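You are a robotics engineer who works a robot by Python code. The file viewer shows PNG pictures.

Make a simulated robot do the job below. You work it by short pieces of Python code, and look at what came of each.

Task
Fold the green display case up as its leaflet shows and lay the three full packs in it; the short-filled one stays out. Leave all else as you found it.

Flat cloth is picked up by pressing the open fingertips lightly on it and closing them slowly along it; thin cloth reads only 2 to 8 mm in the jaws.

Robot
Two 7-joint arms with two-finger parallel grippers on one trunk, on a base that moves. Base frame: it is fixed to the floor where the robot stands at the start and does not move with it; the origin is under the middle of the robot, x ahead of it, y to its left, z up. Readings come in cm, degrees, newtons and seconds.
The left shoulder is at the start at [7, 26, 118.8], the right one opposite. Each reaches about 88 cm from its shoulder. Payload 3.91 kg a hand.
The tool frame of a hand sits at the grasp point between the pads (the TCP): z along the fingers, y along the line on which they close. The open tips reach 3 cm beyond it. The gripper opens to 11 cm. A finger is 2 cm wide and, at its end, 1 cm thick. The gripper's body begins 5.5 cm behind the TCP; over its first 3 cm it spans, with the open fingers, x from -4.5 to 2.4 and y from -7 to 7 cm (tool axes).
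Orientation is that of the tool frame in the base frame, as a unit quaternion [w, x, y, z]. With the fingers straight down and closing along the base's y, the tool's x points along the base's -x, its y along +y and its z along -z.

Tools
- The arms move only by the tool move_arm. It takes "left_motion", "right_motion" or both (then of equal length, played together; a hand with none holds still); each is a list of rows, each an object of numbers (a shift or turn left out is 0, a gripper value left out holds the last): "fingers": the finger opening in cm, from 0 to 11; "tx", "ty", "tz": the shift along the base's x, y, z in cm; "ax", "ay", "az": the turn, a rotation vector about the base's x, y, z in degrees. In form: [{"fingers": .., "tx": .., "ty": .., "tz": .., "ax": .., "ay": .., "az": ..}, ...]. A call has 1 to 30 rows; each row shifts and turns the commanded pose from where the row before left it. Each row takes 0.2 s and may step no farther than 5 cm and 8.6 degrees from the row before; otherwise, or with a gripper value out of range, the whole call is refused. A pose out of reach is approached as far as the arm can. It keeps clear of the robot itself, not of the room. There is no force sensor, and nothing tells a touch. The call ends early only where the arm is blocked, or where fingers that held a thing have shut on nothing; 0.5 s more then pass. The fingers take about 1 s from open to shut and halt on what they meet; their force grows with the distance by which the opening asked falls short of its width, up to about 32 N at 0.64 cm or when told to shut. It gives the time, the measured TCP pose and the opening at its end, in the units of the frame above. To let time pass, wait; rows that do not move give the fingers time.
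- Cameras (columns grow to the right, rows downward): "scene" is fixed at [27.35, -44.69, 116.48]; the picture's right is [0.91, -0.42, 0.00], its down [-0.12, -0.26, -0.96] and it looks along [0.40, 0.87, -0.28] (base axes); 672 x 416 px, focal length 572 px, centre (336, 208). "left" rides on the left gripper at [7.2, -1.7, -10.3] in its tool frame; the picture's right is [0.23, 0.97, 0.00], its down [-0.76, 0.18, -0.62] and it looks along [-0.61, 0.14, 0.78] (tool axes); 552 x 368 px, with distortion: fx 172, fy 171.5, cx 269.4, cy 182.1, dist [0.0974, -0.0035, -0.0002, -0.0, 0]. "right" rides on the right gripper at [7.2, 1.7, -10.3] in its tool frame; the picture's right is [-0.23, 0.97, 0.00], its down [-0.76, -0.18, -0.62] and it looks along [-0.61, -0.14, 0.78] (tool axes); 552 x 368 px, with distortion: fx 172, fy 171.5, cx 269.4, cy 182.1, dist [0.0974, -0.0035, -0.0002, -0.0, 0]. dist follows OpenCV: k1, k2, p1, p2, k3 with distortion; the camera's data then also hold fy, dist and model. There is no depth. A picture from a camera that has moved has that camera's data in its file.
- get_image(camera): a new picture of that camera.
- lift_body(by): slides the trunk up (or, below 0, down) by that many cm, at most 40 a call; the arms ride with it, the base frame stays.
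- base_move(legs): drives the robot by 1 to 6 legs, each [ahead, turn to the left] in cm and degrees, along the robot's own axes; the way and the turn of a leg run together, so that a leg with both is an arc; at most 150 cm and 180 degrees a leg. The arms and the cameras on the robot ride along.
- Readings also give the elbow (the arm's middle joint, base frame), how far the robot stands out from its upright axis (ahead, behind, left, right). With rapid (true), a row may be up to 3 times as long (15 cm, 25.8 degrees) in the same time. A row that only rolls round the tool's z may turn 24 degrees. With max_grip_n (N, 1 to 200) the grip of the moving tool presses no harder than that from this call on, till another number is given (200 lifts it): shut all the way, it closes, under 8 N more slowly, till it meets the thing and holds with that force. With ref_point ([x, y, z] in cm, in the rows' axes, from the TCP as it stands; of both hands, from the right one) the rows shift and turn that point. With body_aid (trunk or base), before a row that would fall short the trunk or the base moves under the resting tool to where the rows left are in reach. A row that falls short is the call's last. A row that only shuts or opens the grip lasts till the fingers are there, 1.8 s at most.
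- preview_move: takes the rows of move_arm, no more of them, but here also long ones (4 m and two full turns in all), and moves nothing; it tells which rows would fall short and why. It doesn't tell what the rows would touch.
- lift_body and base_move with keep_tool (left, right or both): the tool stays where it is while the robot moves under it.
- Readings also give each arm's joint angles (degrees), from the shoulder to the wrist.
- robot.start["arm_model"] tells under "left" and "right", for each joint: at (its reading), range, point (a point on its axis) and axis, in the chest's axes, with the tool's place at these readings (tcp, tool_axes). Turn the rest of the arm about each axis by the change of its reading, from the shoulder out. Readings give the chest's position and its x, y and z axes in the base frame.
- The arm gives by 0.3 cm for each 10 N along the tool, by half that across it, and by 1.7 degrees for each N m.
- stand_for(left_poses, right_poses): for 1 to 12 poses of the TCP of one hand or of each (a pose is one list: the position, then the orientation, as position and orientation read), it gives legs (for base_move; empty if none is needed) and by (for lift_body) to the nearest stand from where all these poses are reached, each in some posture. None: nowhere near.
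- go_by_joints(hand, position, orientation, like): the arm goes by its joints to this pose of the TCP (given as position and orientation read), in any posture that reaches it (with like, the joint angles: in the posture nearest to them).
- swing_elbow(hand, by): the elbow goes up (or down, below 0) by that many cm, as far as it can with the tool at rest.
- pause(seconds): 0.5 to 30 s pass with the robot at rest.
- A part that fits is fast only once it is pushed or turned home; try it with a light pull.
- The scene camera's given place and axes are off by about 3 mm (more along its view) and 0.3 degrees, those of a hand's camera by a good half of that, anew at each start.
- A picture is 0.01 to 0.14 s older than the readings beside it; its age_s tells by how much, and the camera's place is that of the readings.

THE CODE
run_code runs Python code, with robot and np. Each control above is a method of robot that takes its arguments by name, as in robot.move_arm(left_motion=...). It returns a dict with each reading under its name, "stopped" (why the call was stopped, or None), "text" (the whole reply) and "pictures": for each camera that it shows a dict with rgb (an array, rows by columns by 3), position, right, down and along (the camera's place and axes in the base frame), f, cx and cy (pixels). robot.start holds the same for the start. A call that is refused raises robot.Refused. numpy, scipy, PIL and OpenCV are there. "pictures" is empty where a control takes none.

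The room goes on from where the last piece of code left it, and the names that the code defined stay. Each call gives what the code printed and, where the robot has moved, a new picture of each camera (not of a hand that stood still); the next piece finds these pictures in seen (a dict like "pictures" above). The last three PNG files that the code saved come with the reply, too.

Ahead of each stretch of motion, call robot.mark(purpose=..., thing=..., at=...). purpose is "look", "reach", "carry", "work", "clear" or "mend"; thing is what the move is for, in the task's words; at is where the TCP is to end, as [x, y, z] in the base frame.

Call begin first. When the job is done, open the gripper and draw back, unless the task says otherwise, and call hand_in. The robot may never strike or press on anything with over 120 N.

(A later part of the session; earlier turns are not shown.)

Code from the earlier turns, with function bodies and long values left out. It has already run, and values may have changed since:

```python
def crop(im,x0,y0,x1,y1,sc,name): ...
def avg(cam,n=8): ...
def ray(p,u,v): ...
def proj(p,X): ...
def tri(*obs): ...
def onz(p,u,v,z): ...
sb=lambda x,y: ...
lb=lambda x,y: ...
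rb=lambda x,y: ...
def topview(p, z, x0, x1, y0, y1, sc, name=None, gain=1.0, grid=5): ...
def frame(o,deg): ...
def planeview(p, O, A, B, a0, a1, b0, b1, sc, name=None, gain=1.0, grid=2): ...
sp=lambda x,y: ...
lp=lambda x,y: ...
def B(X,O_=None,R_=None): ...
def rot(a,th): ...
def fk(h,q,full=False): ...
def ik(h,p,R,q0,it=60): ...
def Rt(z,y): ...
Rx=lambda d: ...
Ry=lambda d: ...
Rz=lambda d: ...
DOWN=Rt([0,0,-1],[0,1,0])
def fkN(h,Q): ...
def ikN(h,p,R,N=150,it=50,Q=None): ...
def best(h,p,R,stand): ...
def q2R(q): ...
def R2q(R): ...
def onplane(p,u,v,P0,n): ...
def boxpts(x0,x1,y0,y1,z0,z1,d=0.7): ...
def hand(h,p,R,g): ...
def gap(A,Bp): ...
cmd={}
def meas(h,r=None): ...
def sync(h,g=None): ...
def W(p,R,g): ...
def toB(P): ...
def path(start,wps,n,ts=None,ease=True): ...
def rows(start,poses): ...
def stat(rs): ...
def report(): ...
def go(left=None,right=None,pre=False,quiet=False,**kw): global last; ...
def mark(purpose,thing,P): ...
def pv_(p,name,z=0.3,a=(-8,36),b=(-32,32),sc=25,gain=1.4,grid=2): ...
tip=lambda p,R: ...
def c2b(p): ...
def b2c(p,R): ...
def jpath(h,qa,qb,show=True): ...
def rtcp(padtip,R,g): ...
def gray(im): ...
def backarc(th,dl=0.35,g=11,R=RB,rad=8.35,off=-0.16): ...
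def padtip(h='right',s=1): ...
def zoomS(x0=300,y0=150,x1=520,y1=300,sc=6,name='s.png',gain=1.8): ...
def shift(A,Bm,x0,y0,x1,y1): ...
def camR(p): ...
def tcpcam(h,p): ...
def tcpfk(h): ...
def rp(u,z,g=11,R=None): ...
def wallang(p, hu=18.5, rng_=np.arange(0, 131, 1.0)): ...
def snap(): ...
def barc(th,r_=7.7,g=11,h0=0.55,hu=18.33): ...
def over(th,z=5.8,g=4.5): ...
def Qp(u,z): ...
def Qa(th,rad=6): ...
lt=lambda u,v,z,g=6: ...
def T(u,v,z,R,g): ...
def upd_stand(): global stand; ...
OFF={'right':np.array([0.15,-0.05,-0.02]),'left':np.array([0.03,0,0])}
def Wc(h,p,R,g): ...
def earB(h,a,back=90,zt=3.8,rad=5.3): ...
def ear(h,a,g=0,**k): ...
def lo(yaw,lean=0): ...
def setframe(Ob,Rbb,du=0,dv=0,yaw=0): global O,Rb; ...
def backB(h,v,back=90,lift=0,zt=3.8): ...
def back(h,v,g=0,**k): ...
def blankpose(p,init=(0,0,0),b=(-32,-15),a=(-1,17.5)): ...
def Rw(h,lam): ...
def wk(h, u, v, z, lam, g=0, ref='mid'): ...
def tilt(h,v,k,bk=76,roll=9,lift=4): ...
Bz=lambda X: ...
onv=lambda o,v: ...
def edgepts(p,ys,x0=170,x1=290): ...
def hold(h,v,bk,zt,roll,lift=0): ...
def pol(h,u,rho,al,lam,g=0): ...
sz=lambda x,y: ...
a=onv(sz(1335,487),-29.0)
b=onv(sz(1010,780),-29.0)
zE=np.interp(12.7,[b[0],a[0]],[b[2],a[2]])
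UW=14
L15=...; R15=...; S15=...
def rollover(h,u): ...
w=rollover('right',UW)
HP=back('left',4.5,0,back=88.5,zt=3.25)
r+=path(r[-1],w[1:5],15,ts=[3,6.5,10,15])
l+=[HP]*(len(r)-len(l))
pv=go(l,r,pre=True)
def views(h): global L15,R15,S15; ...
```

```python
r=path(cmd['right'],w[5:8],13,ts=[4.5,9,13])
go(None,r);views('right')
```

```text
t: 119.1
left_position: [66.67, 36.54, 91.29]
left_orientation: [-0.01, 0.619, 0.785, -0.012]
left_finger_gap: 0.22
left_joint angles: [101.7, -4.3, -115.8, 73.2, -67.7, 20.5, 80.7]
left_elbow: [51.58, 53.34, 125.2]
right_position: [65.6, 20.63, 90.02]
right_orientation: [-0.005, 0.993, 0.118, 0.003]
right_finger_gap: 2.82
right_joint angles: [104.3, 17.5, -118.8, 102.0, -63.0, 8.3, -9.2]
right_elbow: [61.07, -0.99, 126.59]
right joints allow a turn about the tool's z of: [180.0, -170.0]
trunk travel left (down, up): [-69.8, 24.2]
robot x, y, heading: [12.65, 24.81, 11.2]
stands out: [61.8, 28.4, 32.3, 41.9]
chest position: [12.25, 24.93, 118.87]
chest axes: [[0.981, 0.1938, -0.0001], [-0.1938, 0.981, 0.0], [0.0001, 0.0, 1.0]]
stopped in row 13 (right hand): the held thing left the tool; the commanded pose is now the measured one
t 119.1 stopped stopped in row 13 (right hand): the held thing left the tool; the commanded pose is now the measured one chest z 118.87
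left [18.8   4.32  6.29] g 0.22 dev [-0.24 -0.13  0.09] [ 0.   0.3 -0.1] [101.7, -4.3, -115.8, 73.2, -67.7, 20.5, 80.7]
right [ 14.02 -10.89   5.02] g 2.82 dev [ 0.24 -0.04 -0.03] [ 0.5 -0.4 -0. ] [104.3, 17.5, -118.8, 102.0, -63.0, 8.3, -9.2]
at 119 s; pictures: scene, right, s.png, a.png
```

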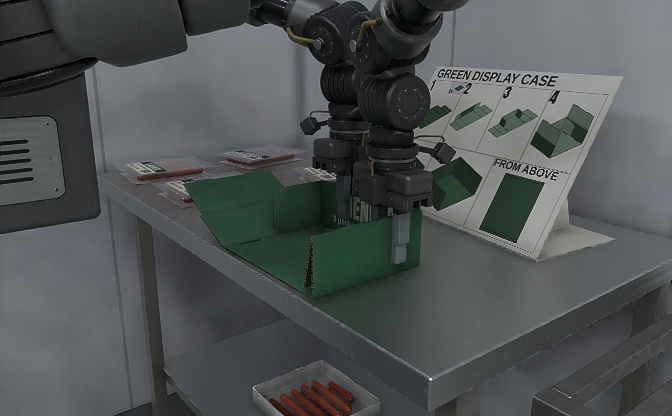

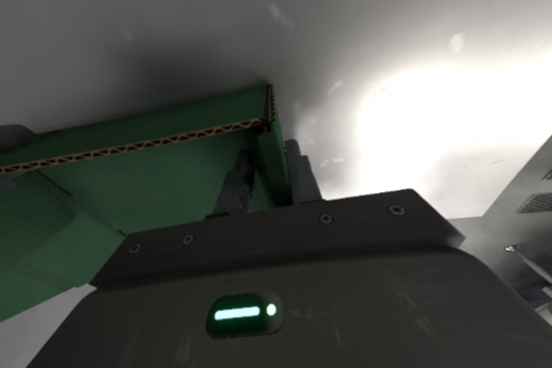

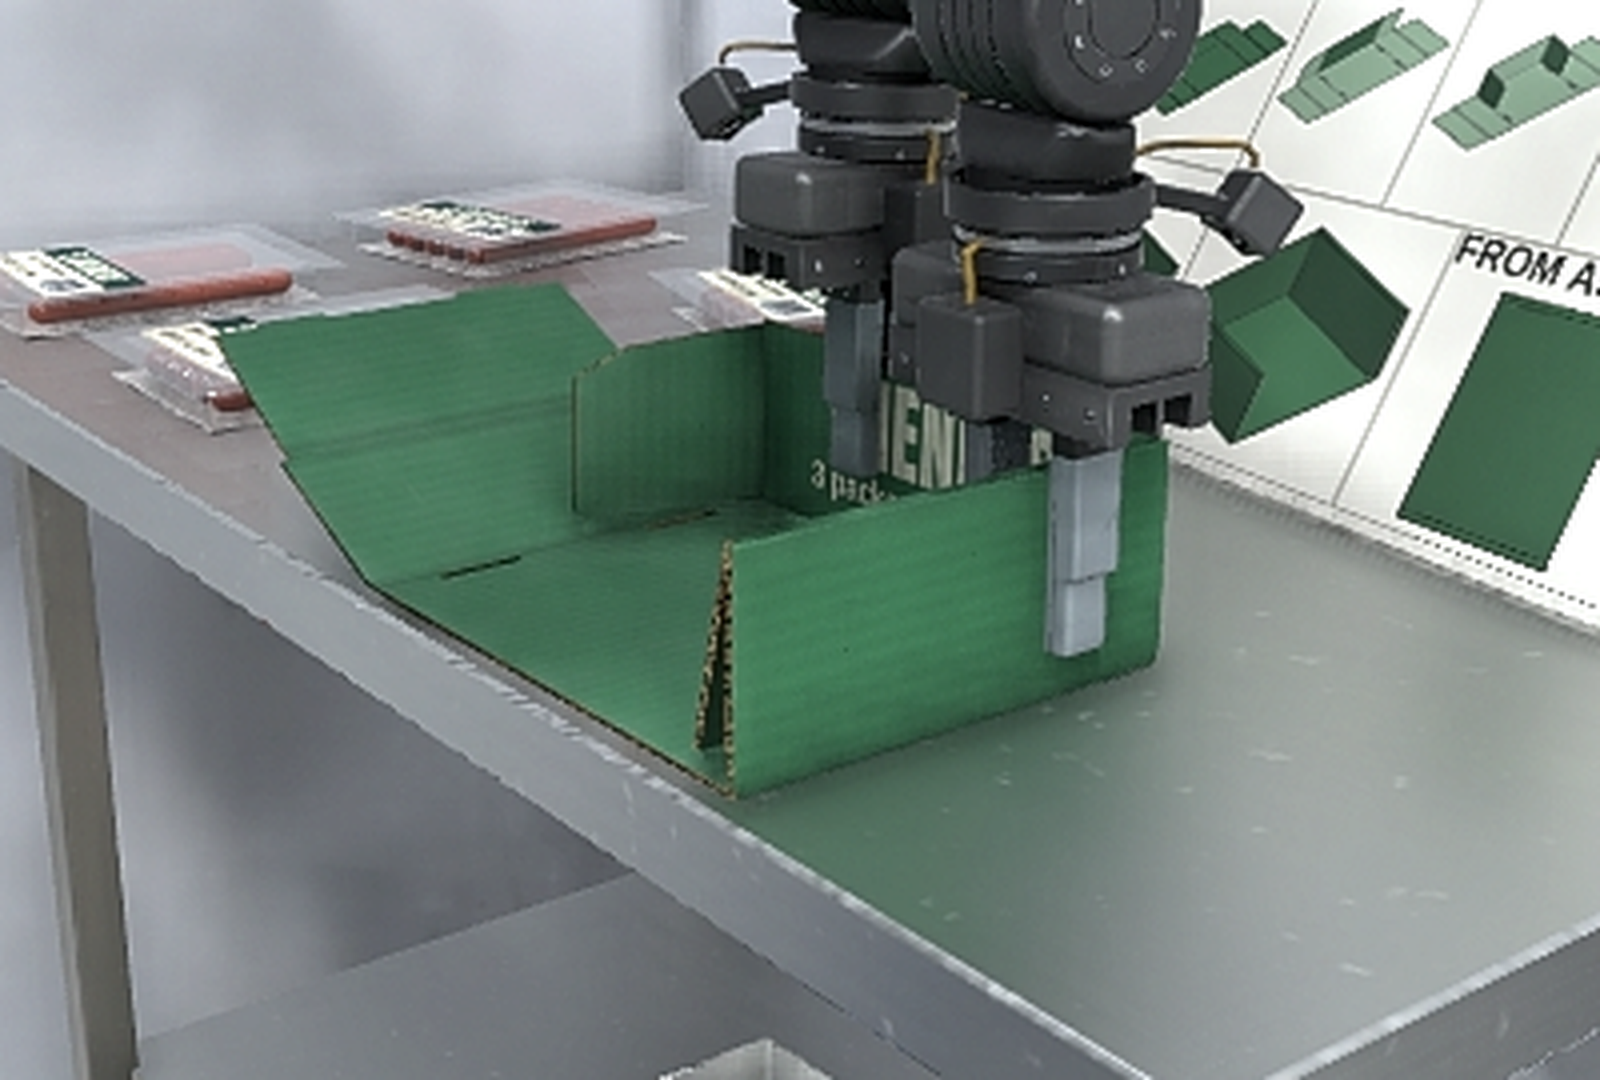

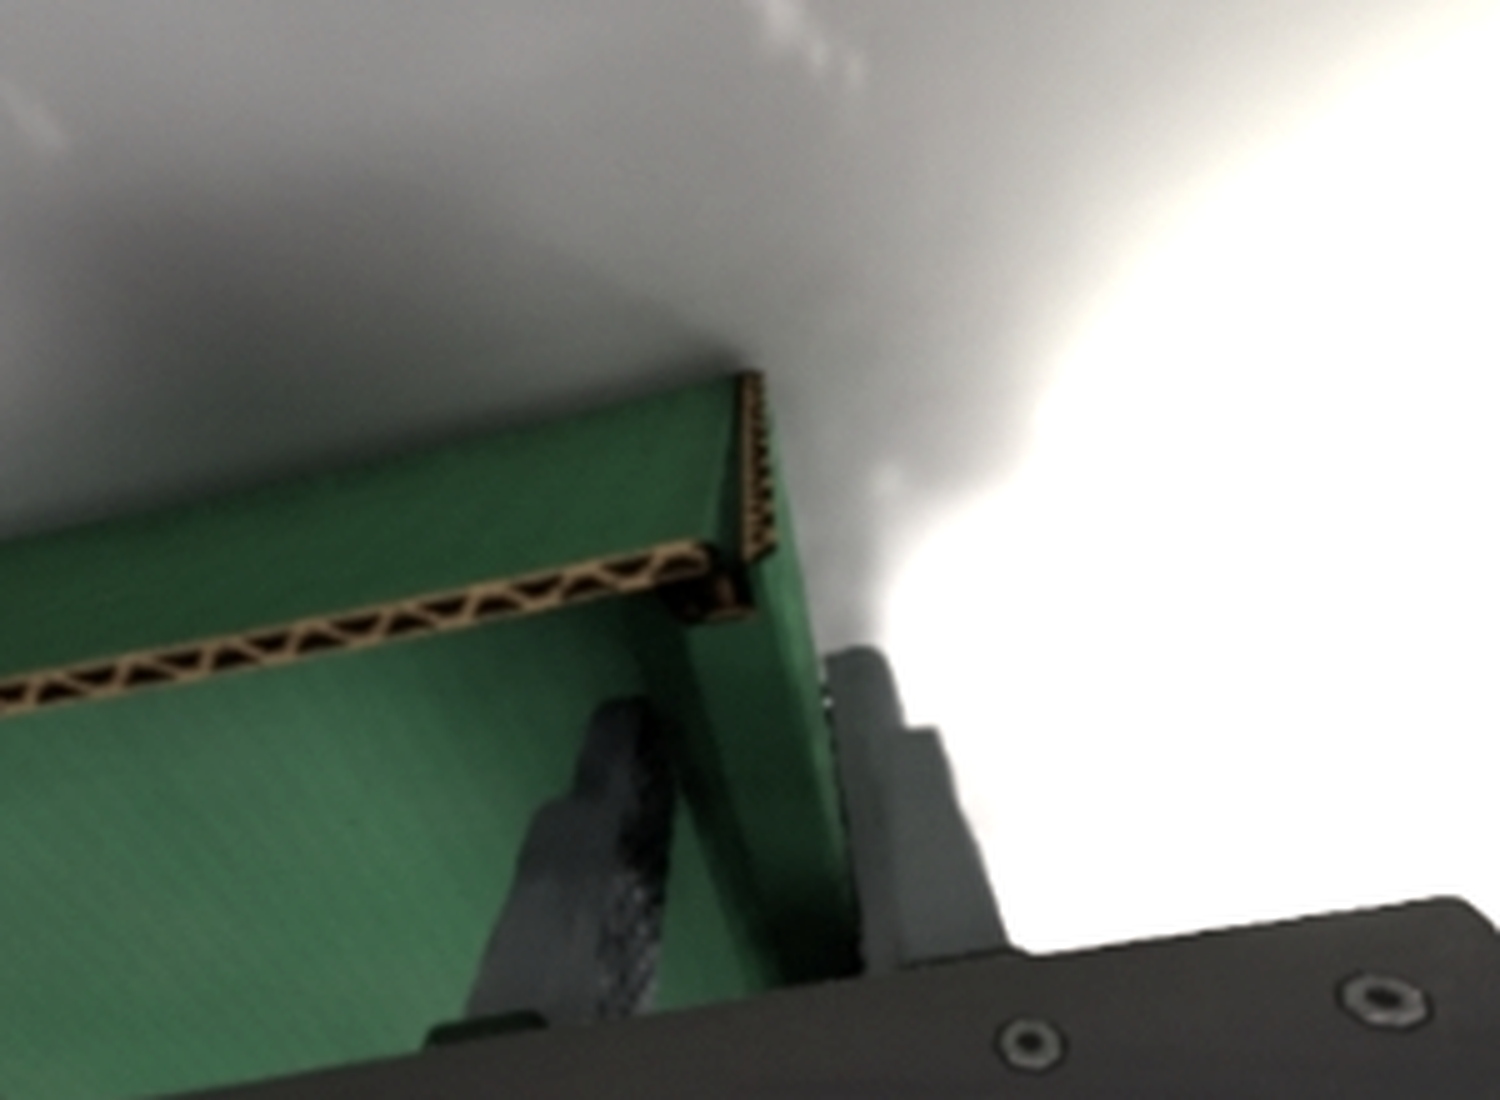

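```python
sync('right');sync('left')
r=path(cmd['right'],[wk('right',UW,12.3,1.6,0,1.5,'outer'),wk('right',UW,11.83,1.5,0,0.5,'mid')],6,ts=[3,6])
r+=[r[-1]]
go(None,r);views('right')
crop(np.clip(S15['rgb']*2.2,0,255).astype(np.uint8),280,220,350,310,12,'b.png')
```

```text
t 121.1 stopped None chest z 118.88
left [18.87  4.55  6.31] g 0.22 dev [0.07 0.23 0.02] [ 0.1  0.5 -0.3] [101.6, -4.5, -115.9, 72.8, -67.9, 20.9, 80.4]
right [ 13.77 -11.97   4.98] g 0.89 dev [-0.01 -0.19  0.43] [ 0.1 -0.1 -0.3] [104.4, 18.4, -119.0, 102.4, -63.4, 8.3, -9.7]
at 121 s; pictures: scene, right, s.png, a.png, b.png
```

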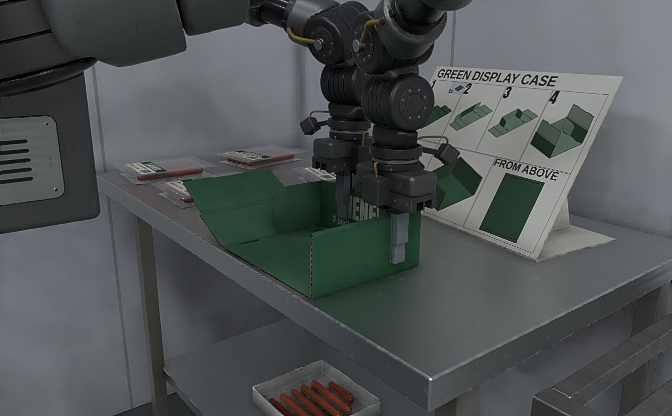

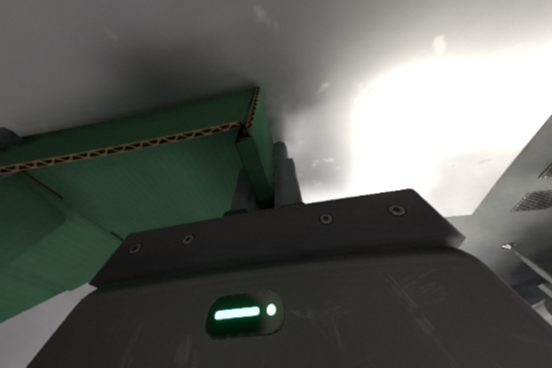

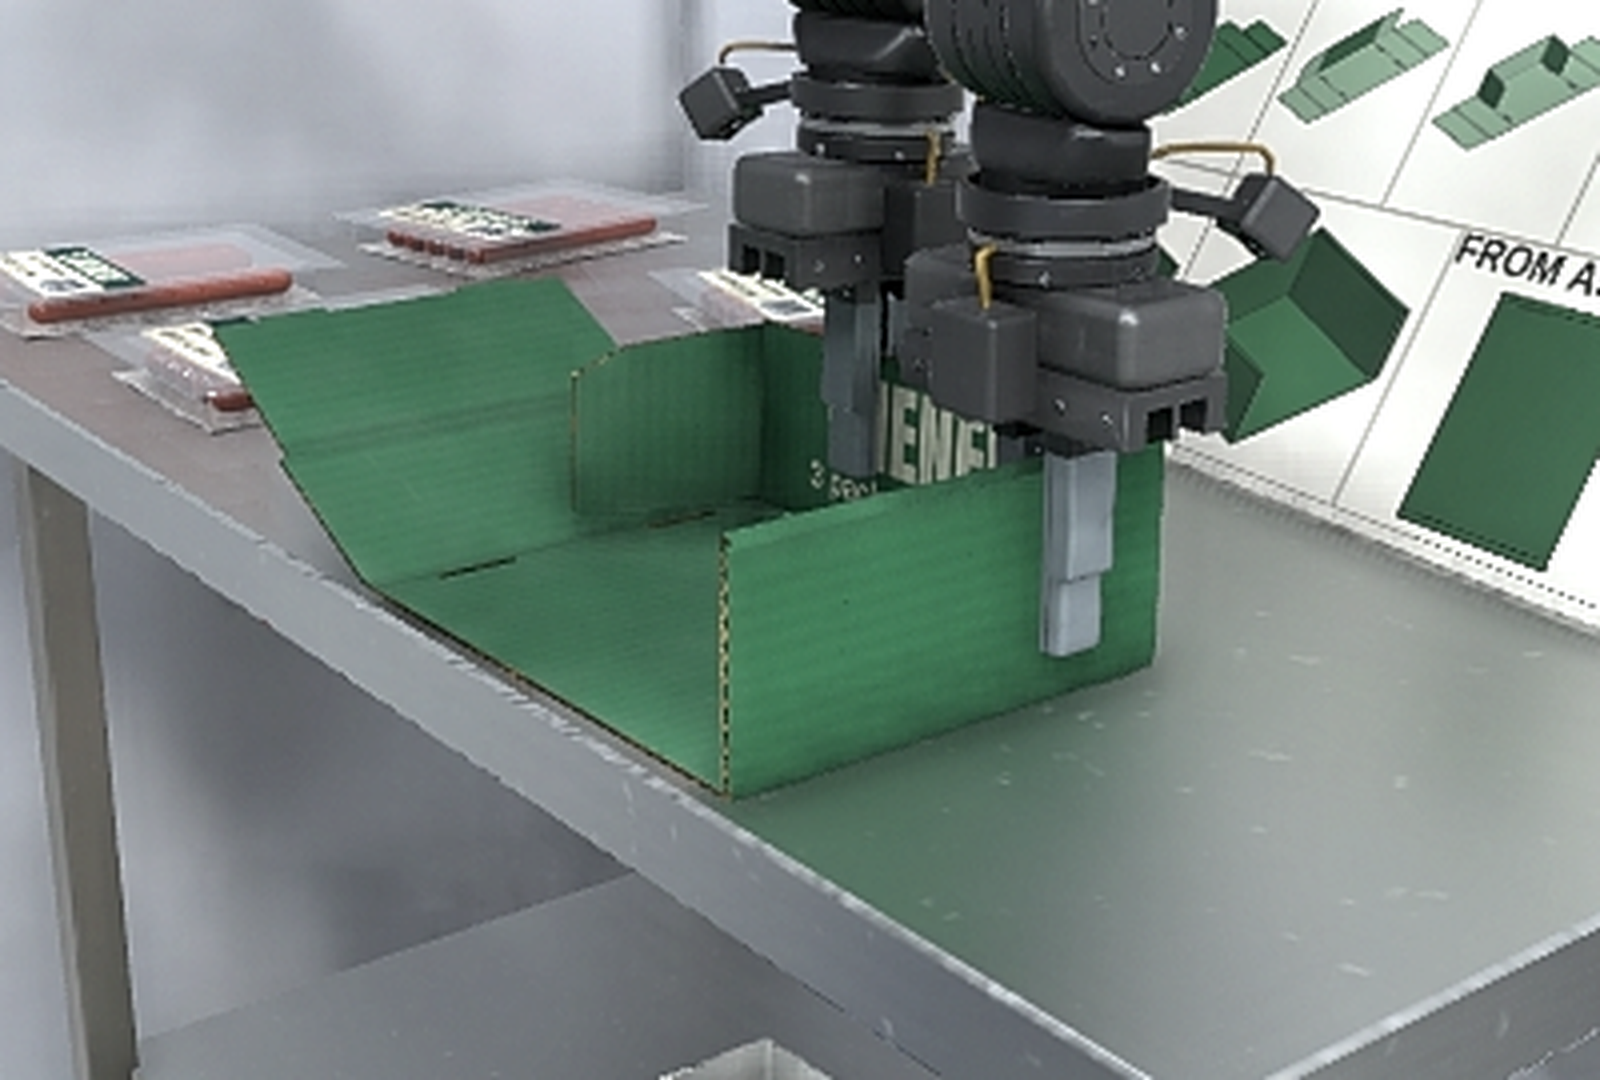

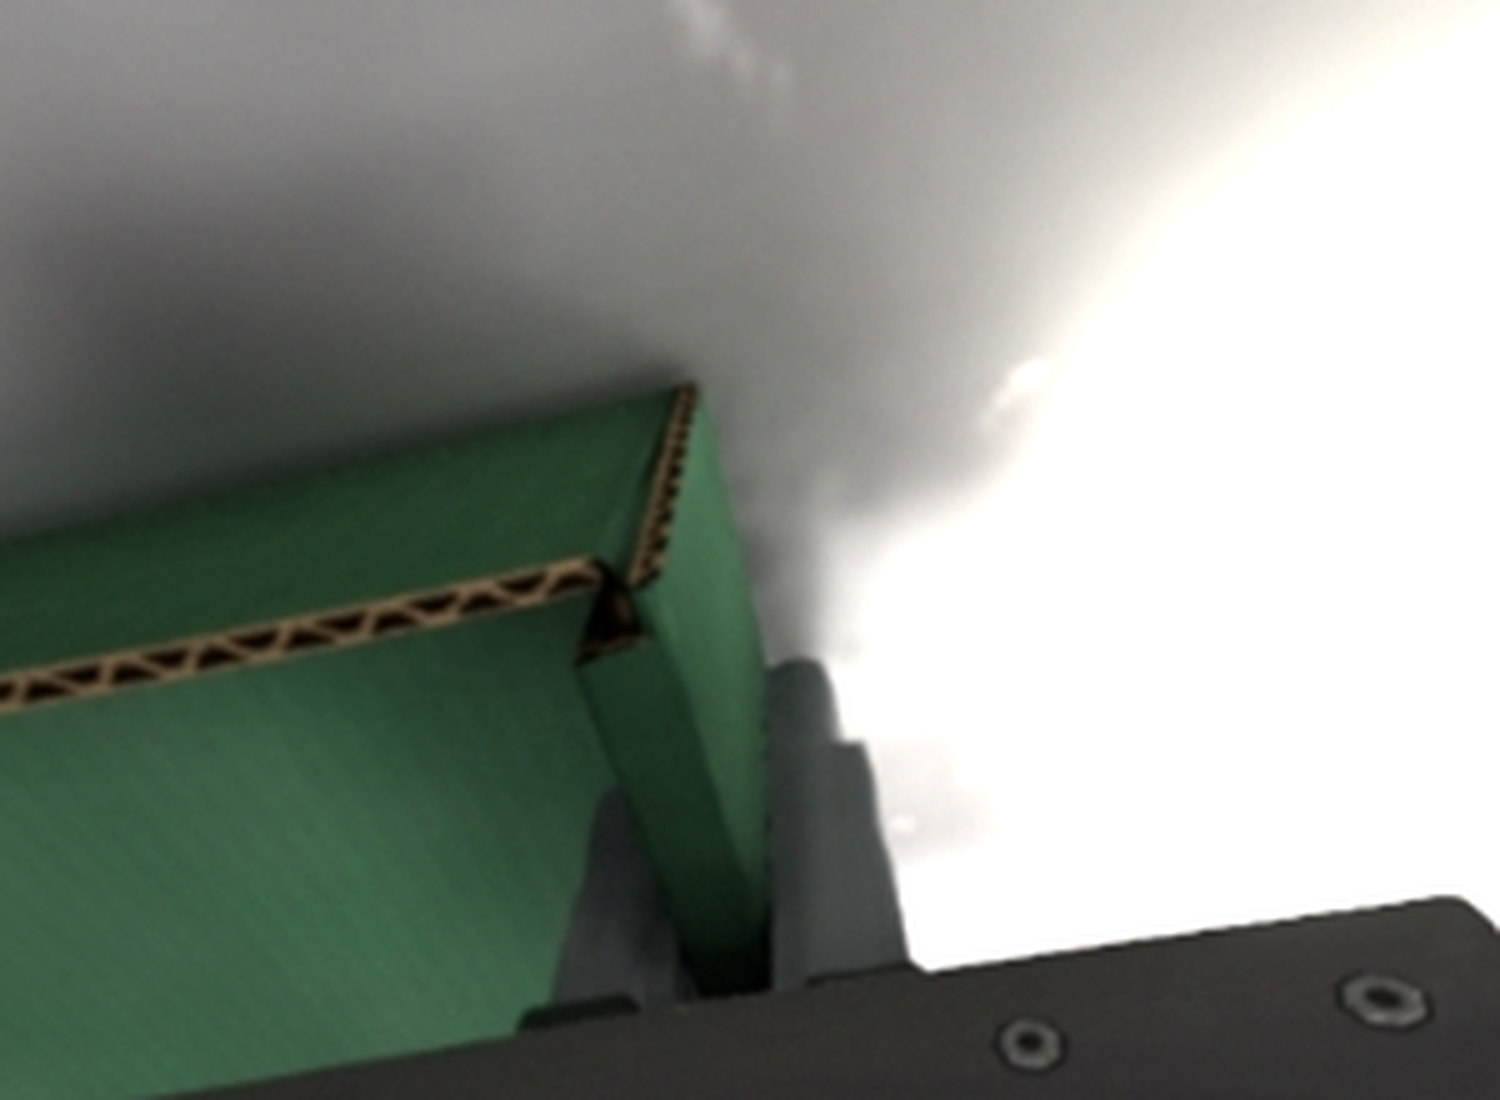

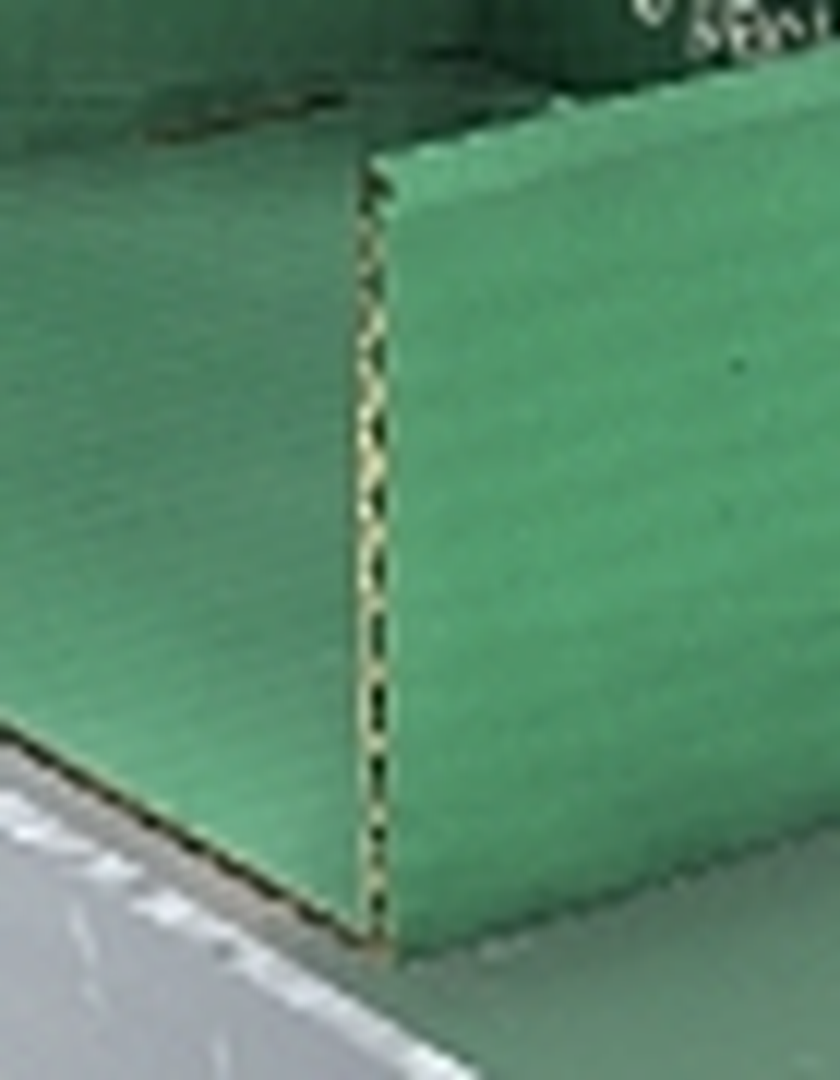

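```python
Sq0=S15;Rq0=R15
r=path(cmd['right'],[wk('right',UW,11.85,1.0,0,0.5,'mid')],4)
go(None,r,max_grip_n=7);Sq1=avg('scene',4);Rq1=avg('right',3)
go(None,[wk('right',UW,11.4,1.0,0,2.2,'mid')]);Sq2=avg('scene',4);Rq2=avg('right',3)
def strip(ps,x0,y0,x1,y1,sc,name,gain=2.0):
    im=np.hstack([p['rgb'][y0:y1,x0:x1] for p in ps]);crop(np.clip(im*gain,0,255).astype(np.uint8),0,0,im.shape[1],im.shape[0],sc,name)
strip([Sq0,Sq1,Sq2],290,220,335,310,12,'a.png');strip([Rq0,Rq1,Rq2],215,80,310,215,6,'b.png')
```

```text
t 122.6 stopped None chest z 118.66
left [18.87  4.55  6.32] g 0.22 dev [0.07 0.23 0.03] [ 0.1  0.2 -0.2] [101.7, -4.5, -115.9, 72.9, -67.9, 20.9, 80.4]
right [ 13.76 -11.89   4.4 ] g 0.96 dev [-0.02 -0.09  0.35] [ 0.1 -0.1 -0.3] [103.8, 18.5, -119.1, 102.5, -63.1, 7.5, -9.6]
t 123.4 stopped None chest z 118.68
left [19.03  4.43  6.29] g 0.22 dev [0.22 0.11 0.  ] [ 0.1  0.2 -0.3] [101.7, -4.4, -115.9, 72.9, -67.9, 20.8, 80.5]
right [ 13.68 -11.5    3.97] g 2.15 dev [-0.1  -0.15 -0.08] [-0.1  0.1 -0. ] [103.3, 17.6, -119.2, 101.9, -63.1, 7.5, -9.7]
at 123 s; pictures: scene, right, a.png, b.png
```

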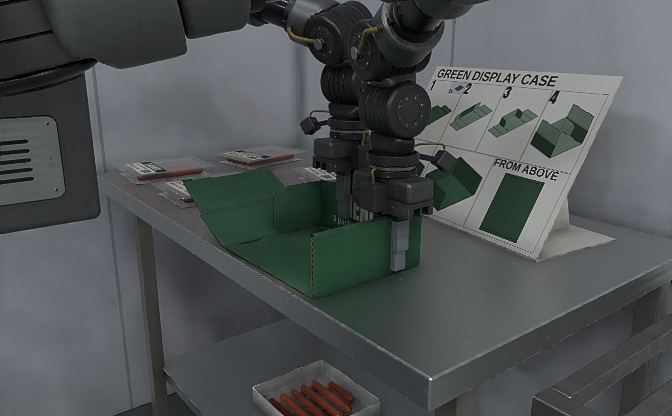

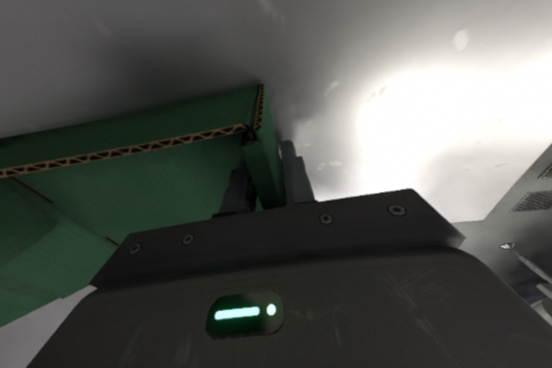

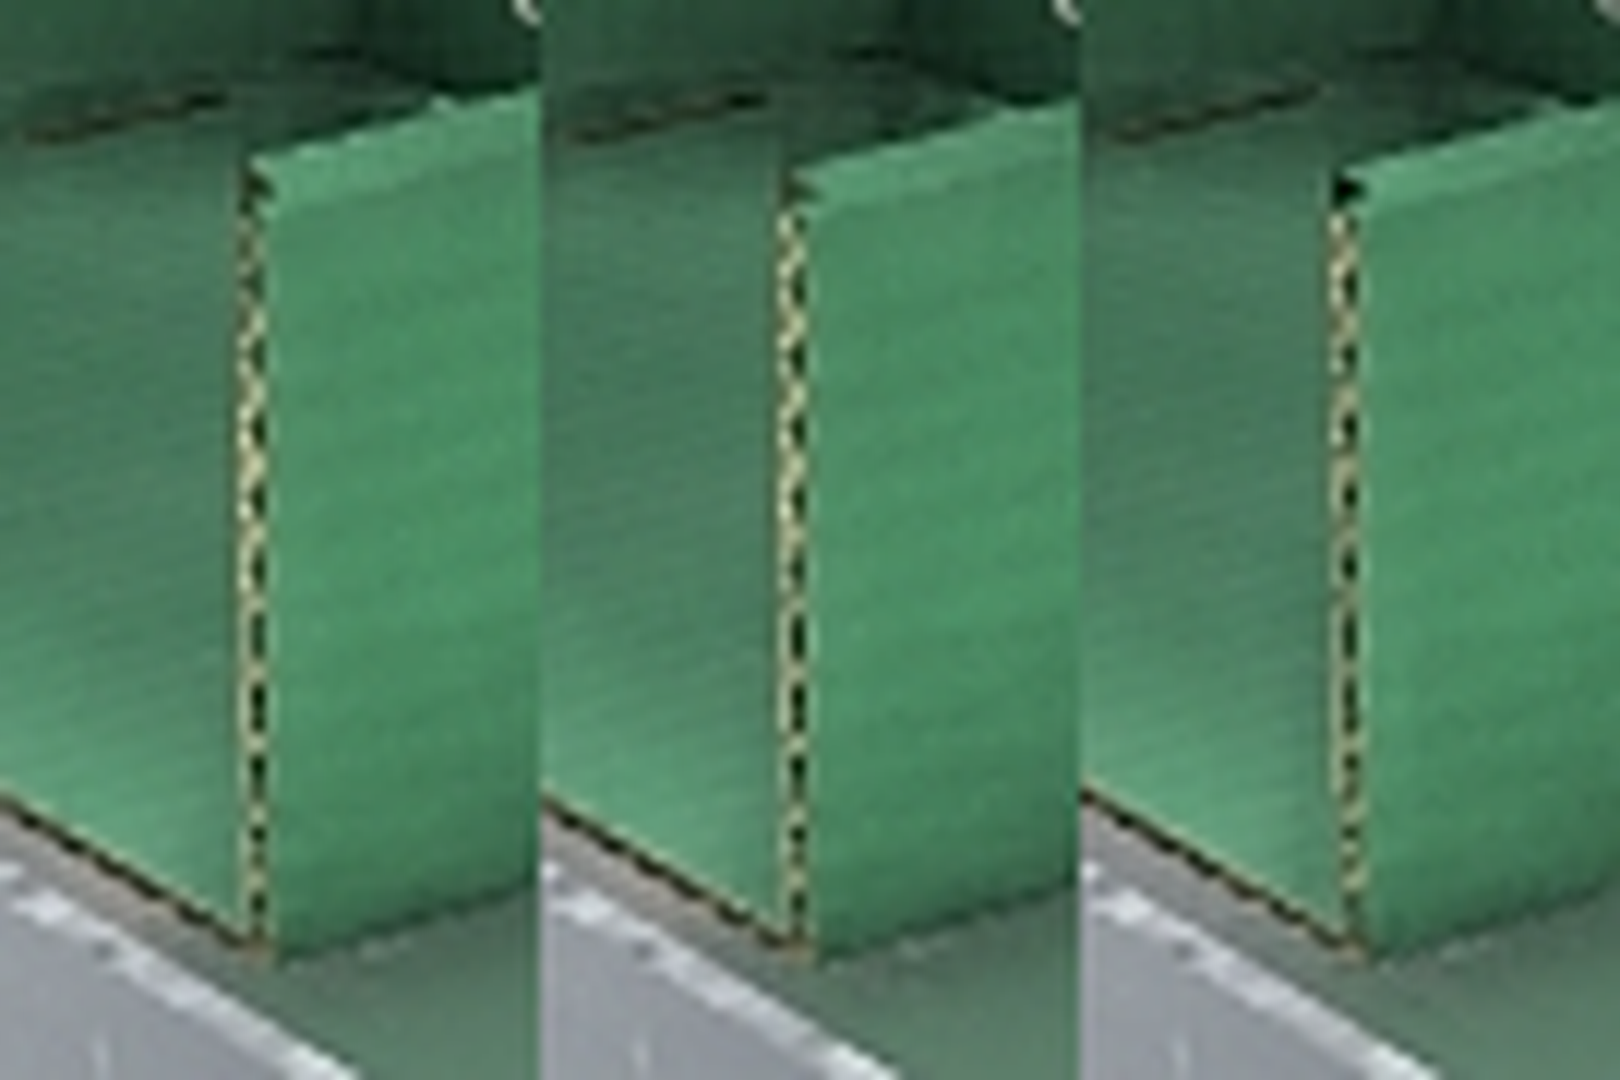

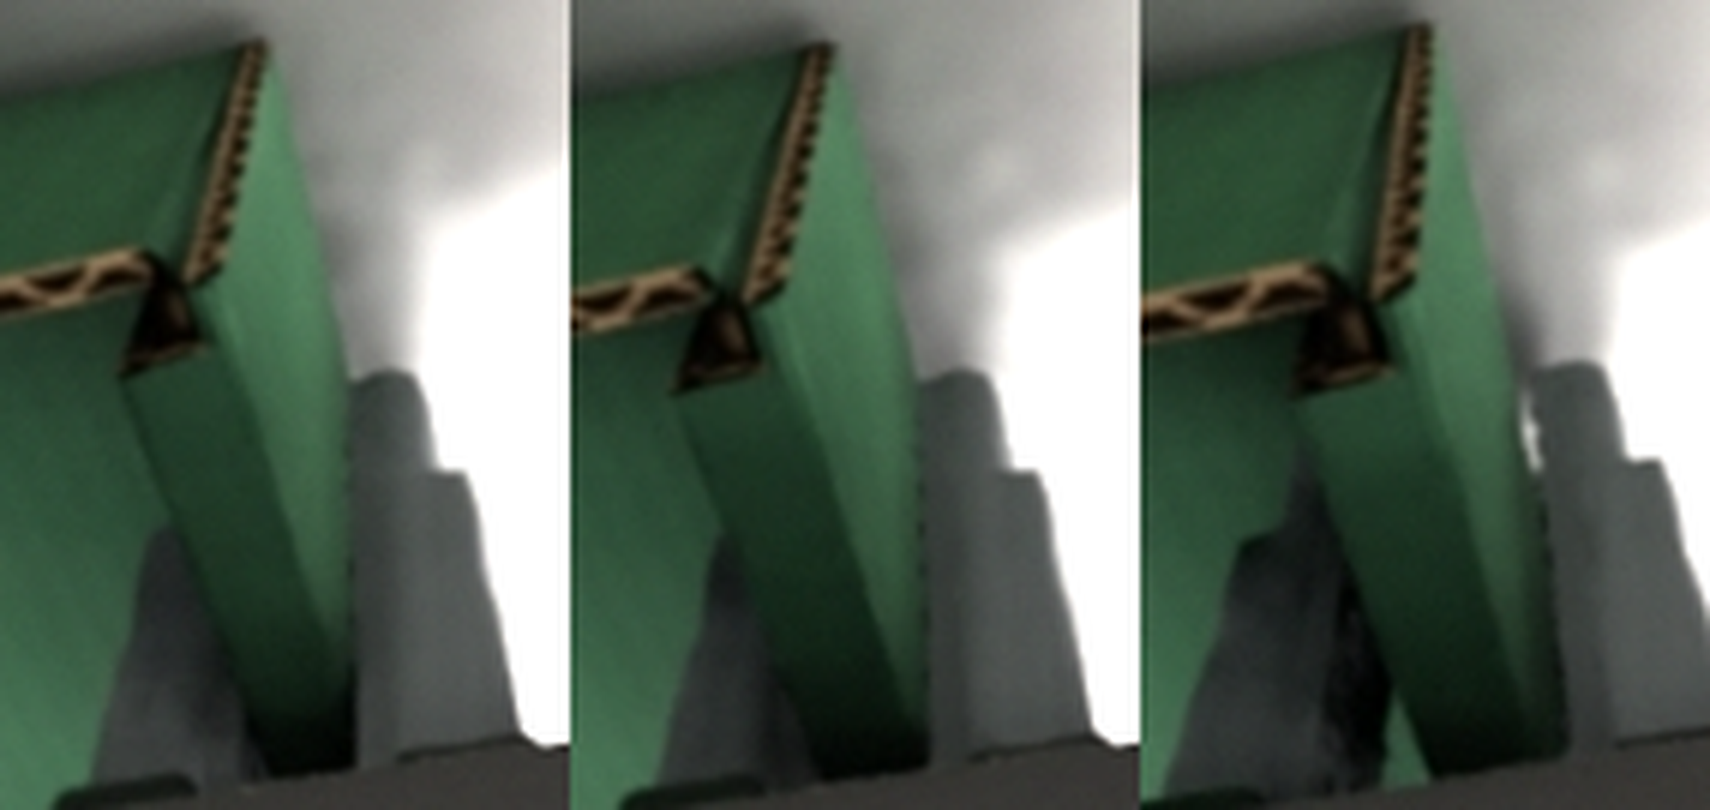

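```python
mark('work','right side wall of the green display case',cmd['right'])
go(None,[wk('right',UW,11.9,1.0,0,0.3,'mid')]*2,max_grip_n=25,quiet=True)
l=[back('left',4.5,3.5,back=88,zt=3.3)]*2
l+=path(l[-1],[back('left',5,3.5,back=87,zt=9.8),Wc('left',(17,19,17.5),Rx(-22)@Rz(225)@DOWN,1),wk('left',UW,28.8,14,48,0,'top'),wk('left',UW,28,7.5,58,0,'top')],19,ts=[3.5,9.5,15,19])
pv=go(l,None,pre=True)
if 'every row' in pv['text']:
    mark('reach','left side wall of the green display case',l[-1]);go(l,None,rapid=True);views('left')
```

```text
{'left_motion': (21, np.float64(4.9), np.float64(14.7))}
every row is in reach
t 129.0 stopped None chest z 118.92
left [14.37 31.33  8.34] g 0.02 dev [0.29 0.3  0.15] [0.1 0.3 0. ] [93.3, 62.2, -117.5, 101.3, -21.5, 38.0, -34.8]
right [ 13.69 -12.     3.97] g 0.94 dev [-0.09 -0.15 -0.08] [0.1 0.2 0.1] [103.2, 18.5, -119.3, 102.2, -63.0, 7.4, -10.4]
at 129 s; pictures: scene, right, left, s.png, a.png
```

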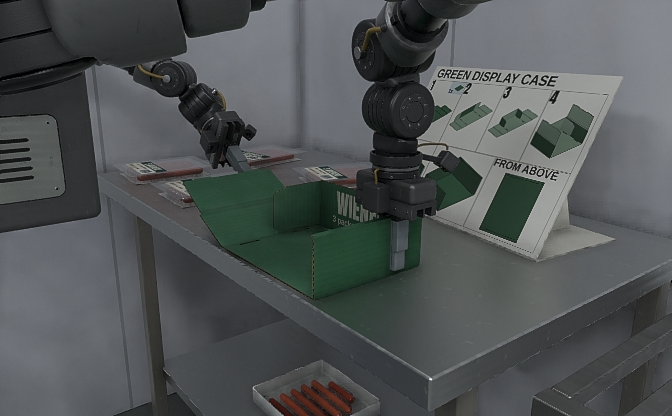

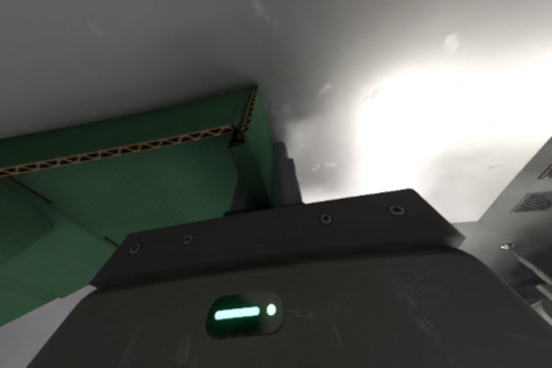

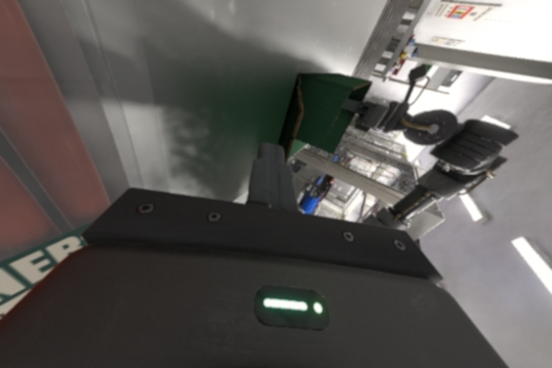

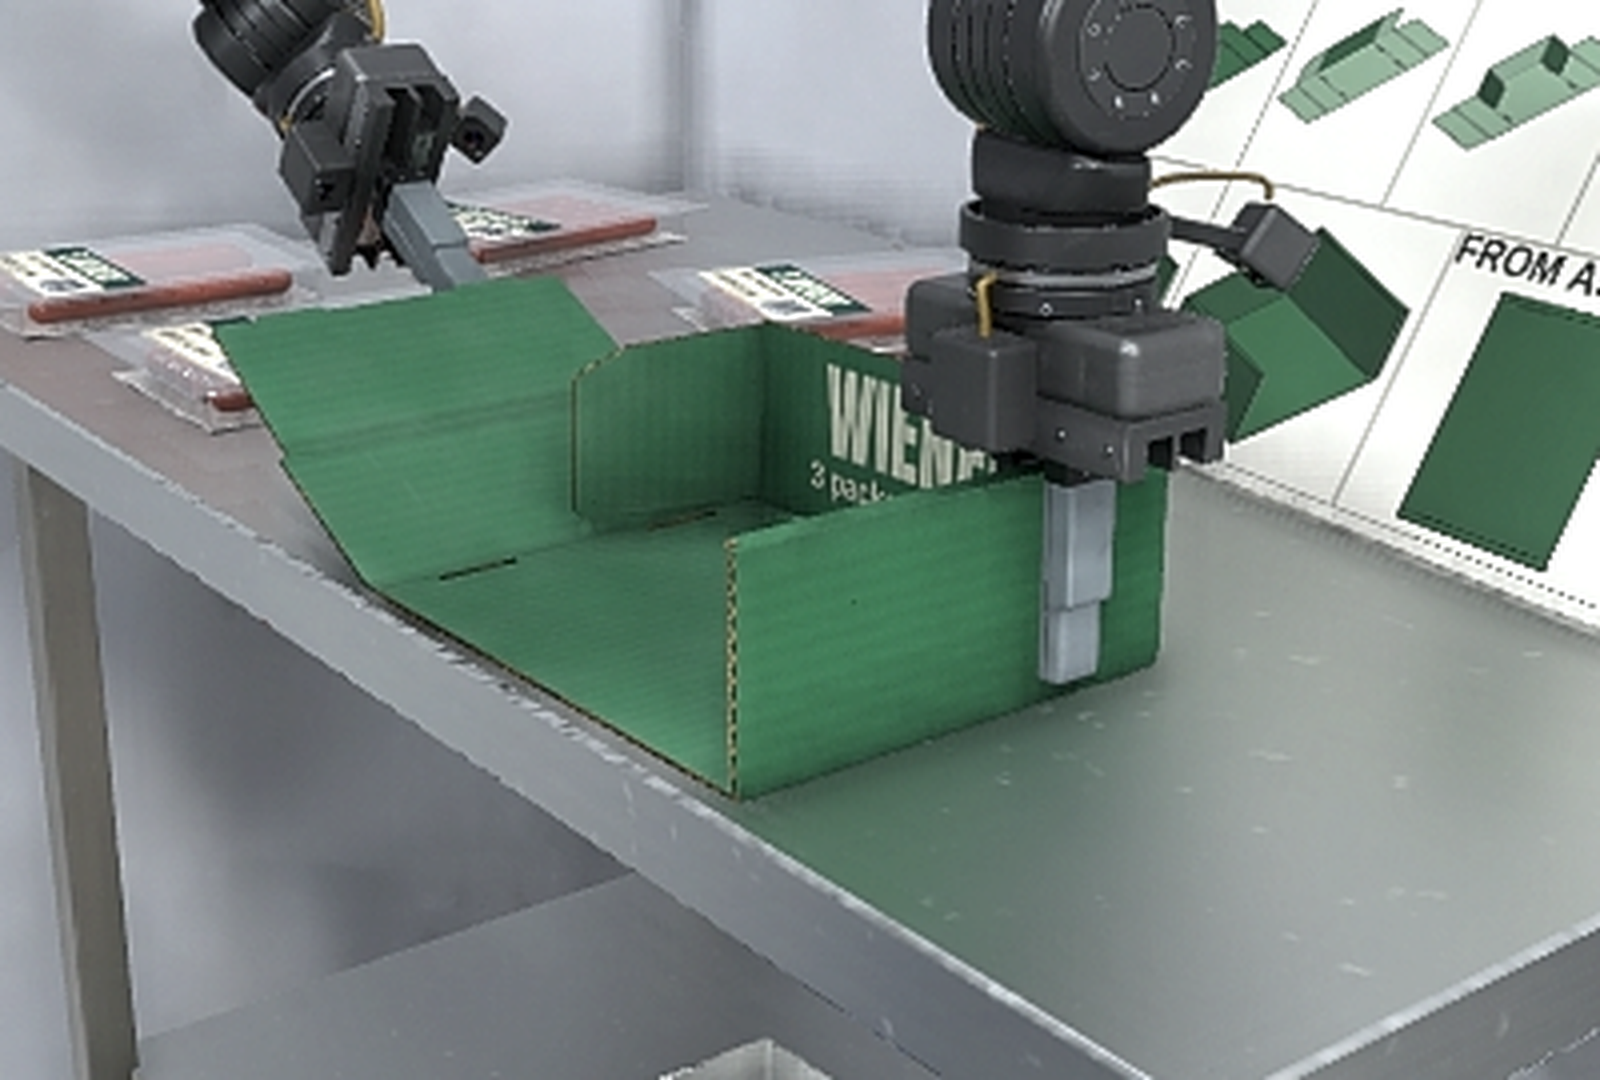

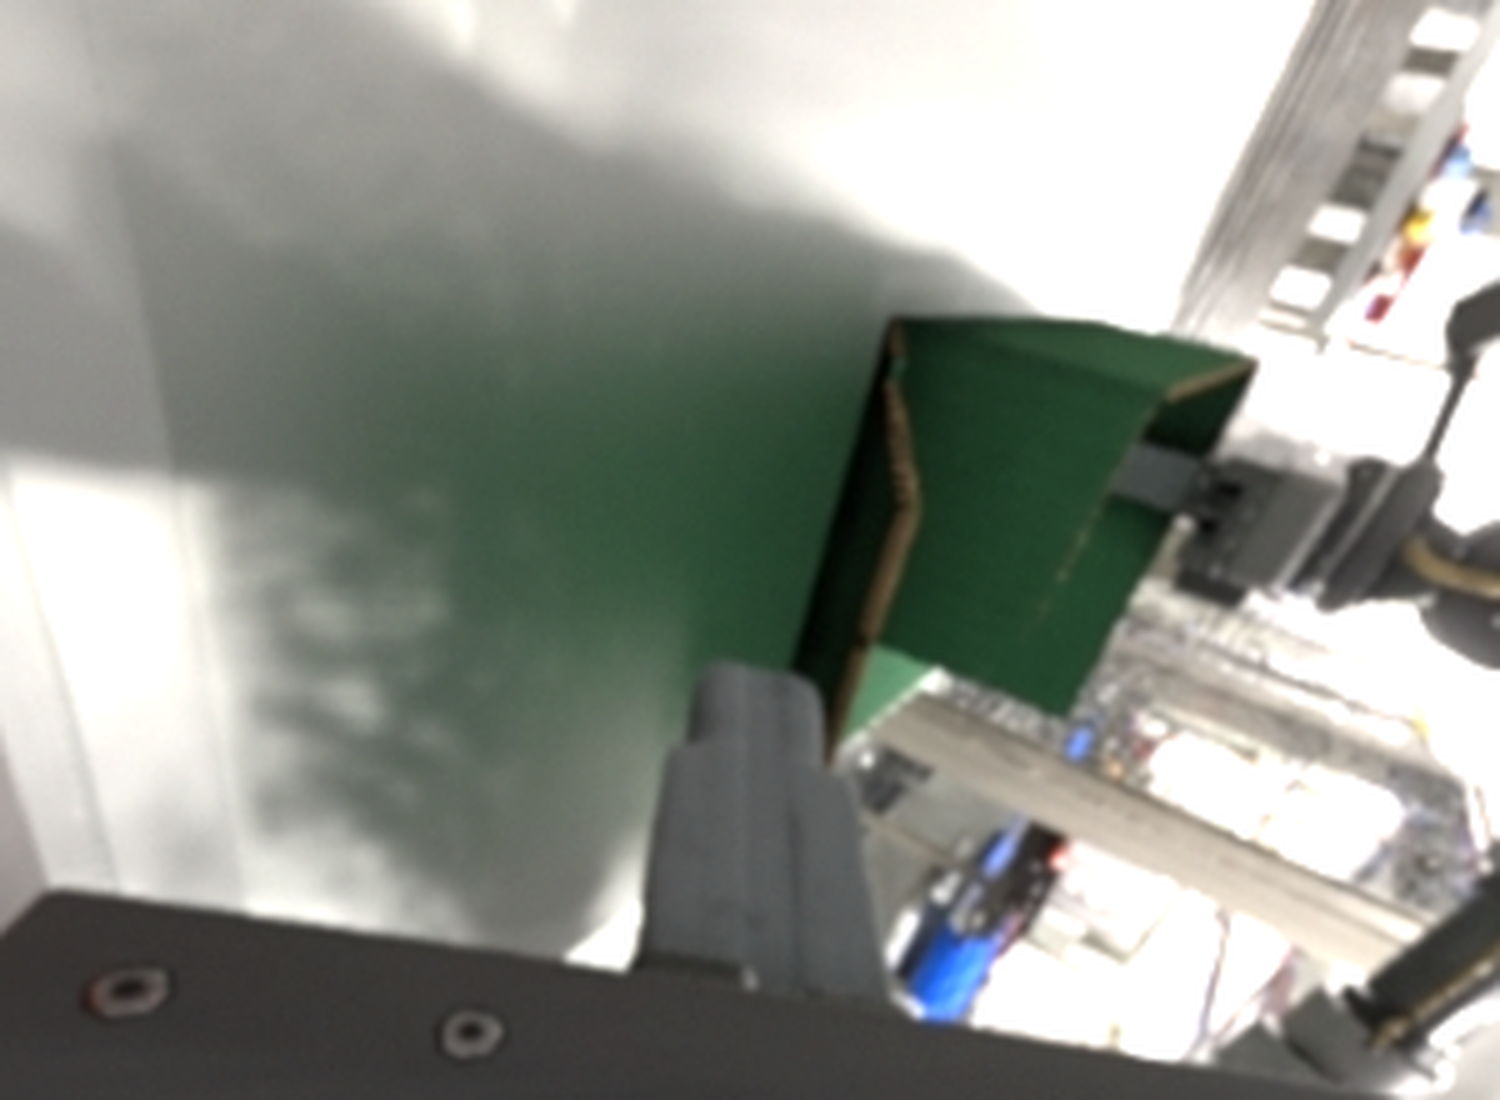

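```python
OFF['left']=np.array([0.15,0.2,0.08])
Sp=S15
l=path(cmd['left'],[wk('left',UW,26,6.2,60,0,'top'),pol('left',UW,11.2,23,62),pol('left',UW,10.6,39,63)],10,ts=[2.5,6,10])
mark('work','left side wall of the green display case',pol('left',UW,7.7,89,56));go(l,None);views('left')
strip([Sp,S15],240,165,340,260,8,'b.png')
```

```text
t 131.3 stopped None chest z 118.92
left [14.13 23.68  7.17] g 0.02 dev [0.28 0.32 0.07] [-0.2 -0.2  0.1] [85.0, 56.5, -112.2, 104.4, -13.6, 30.4, -30.2]
right [ 13.75 -11.97   3.97] g 0.94 dev [-0.03 -0.12 -0.08] [0.3 0.2 0.1] [103.2, 18.5, -119.3, 102.0, -62.9, 7.4, -10.5]
at 131 s; pictures: scene, left, s.png, a.png, b.png
```

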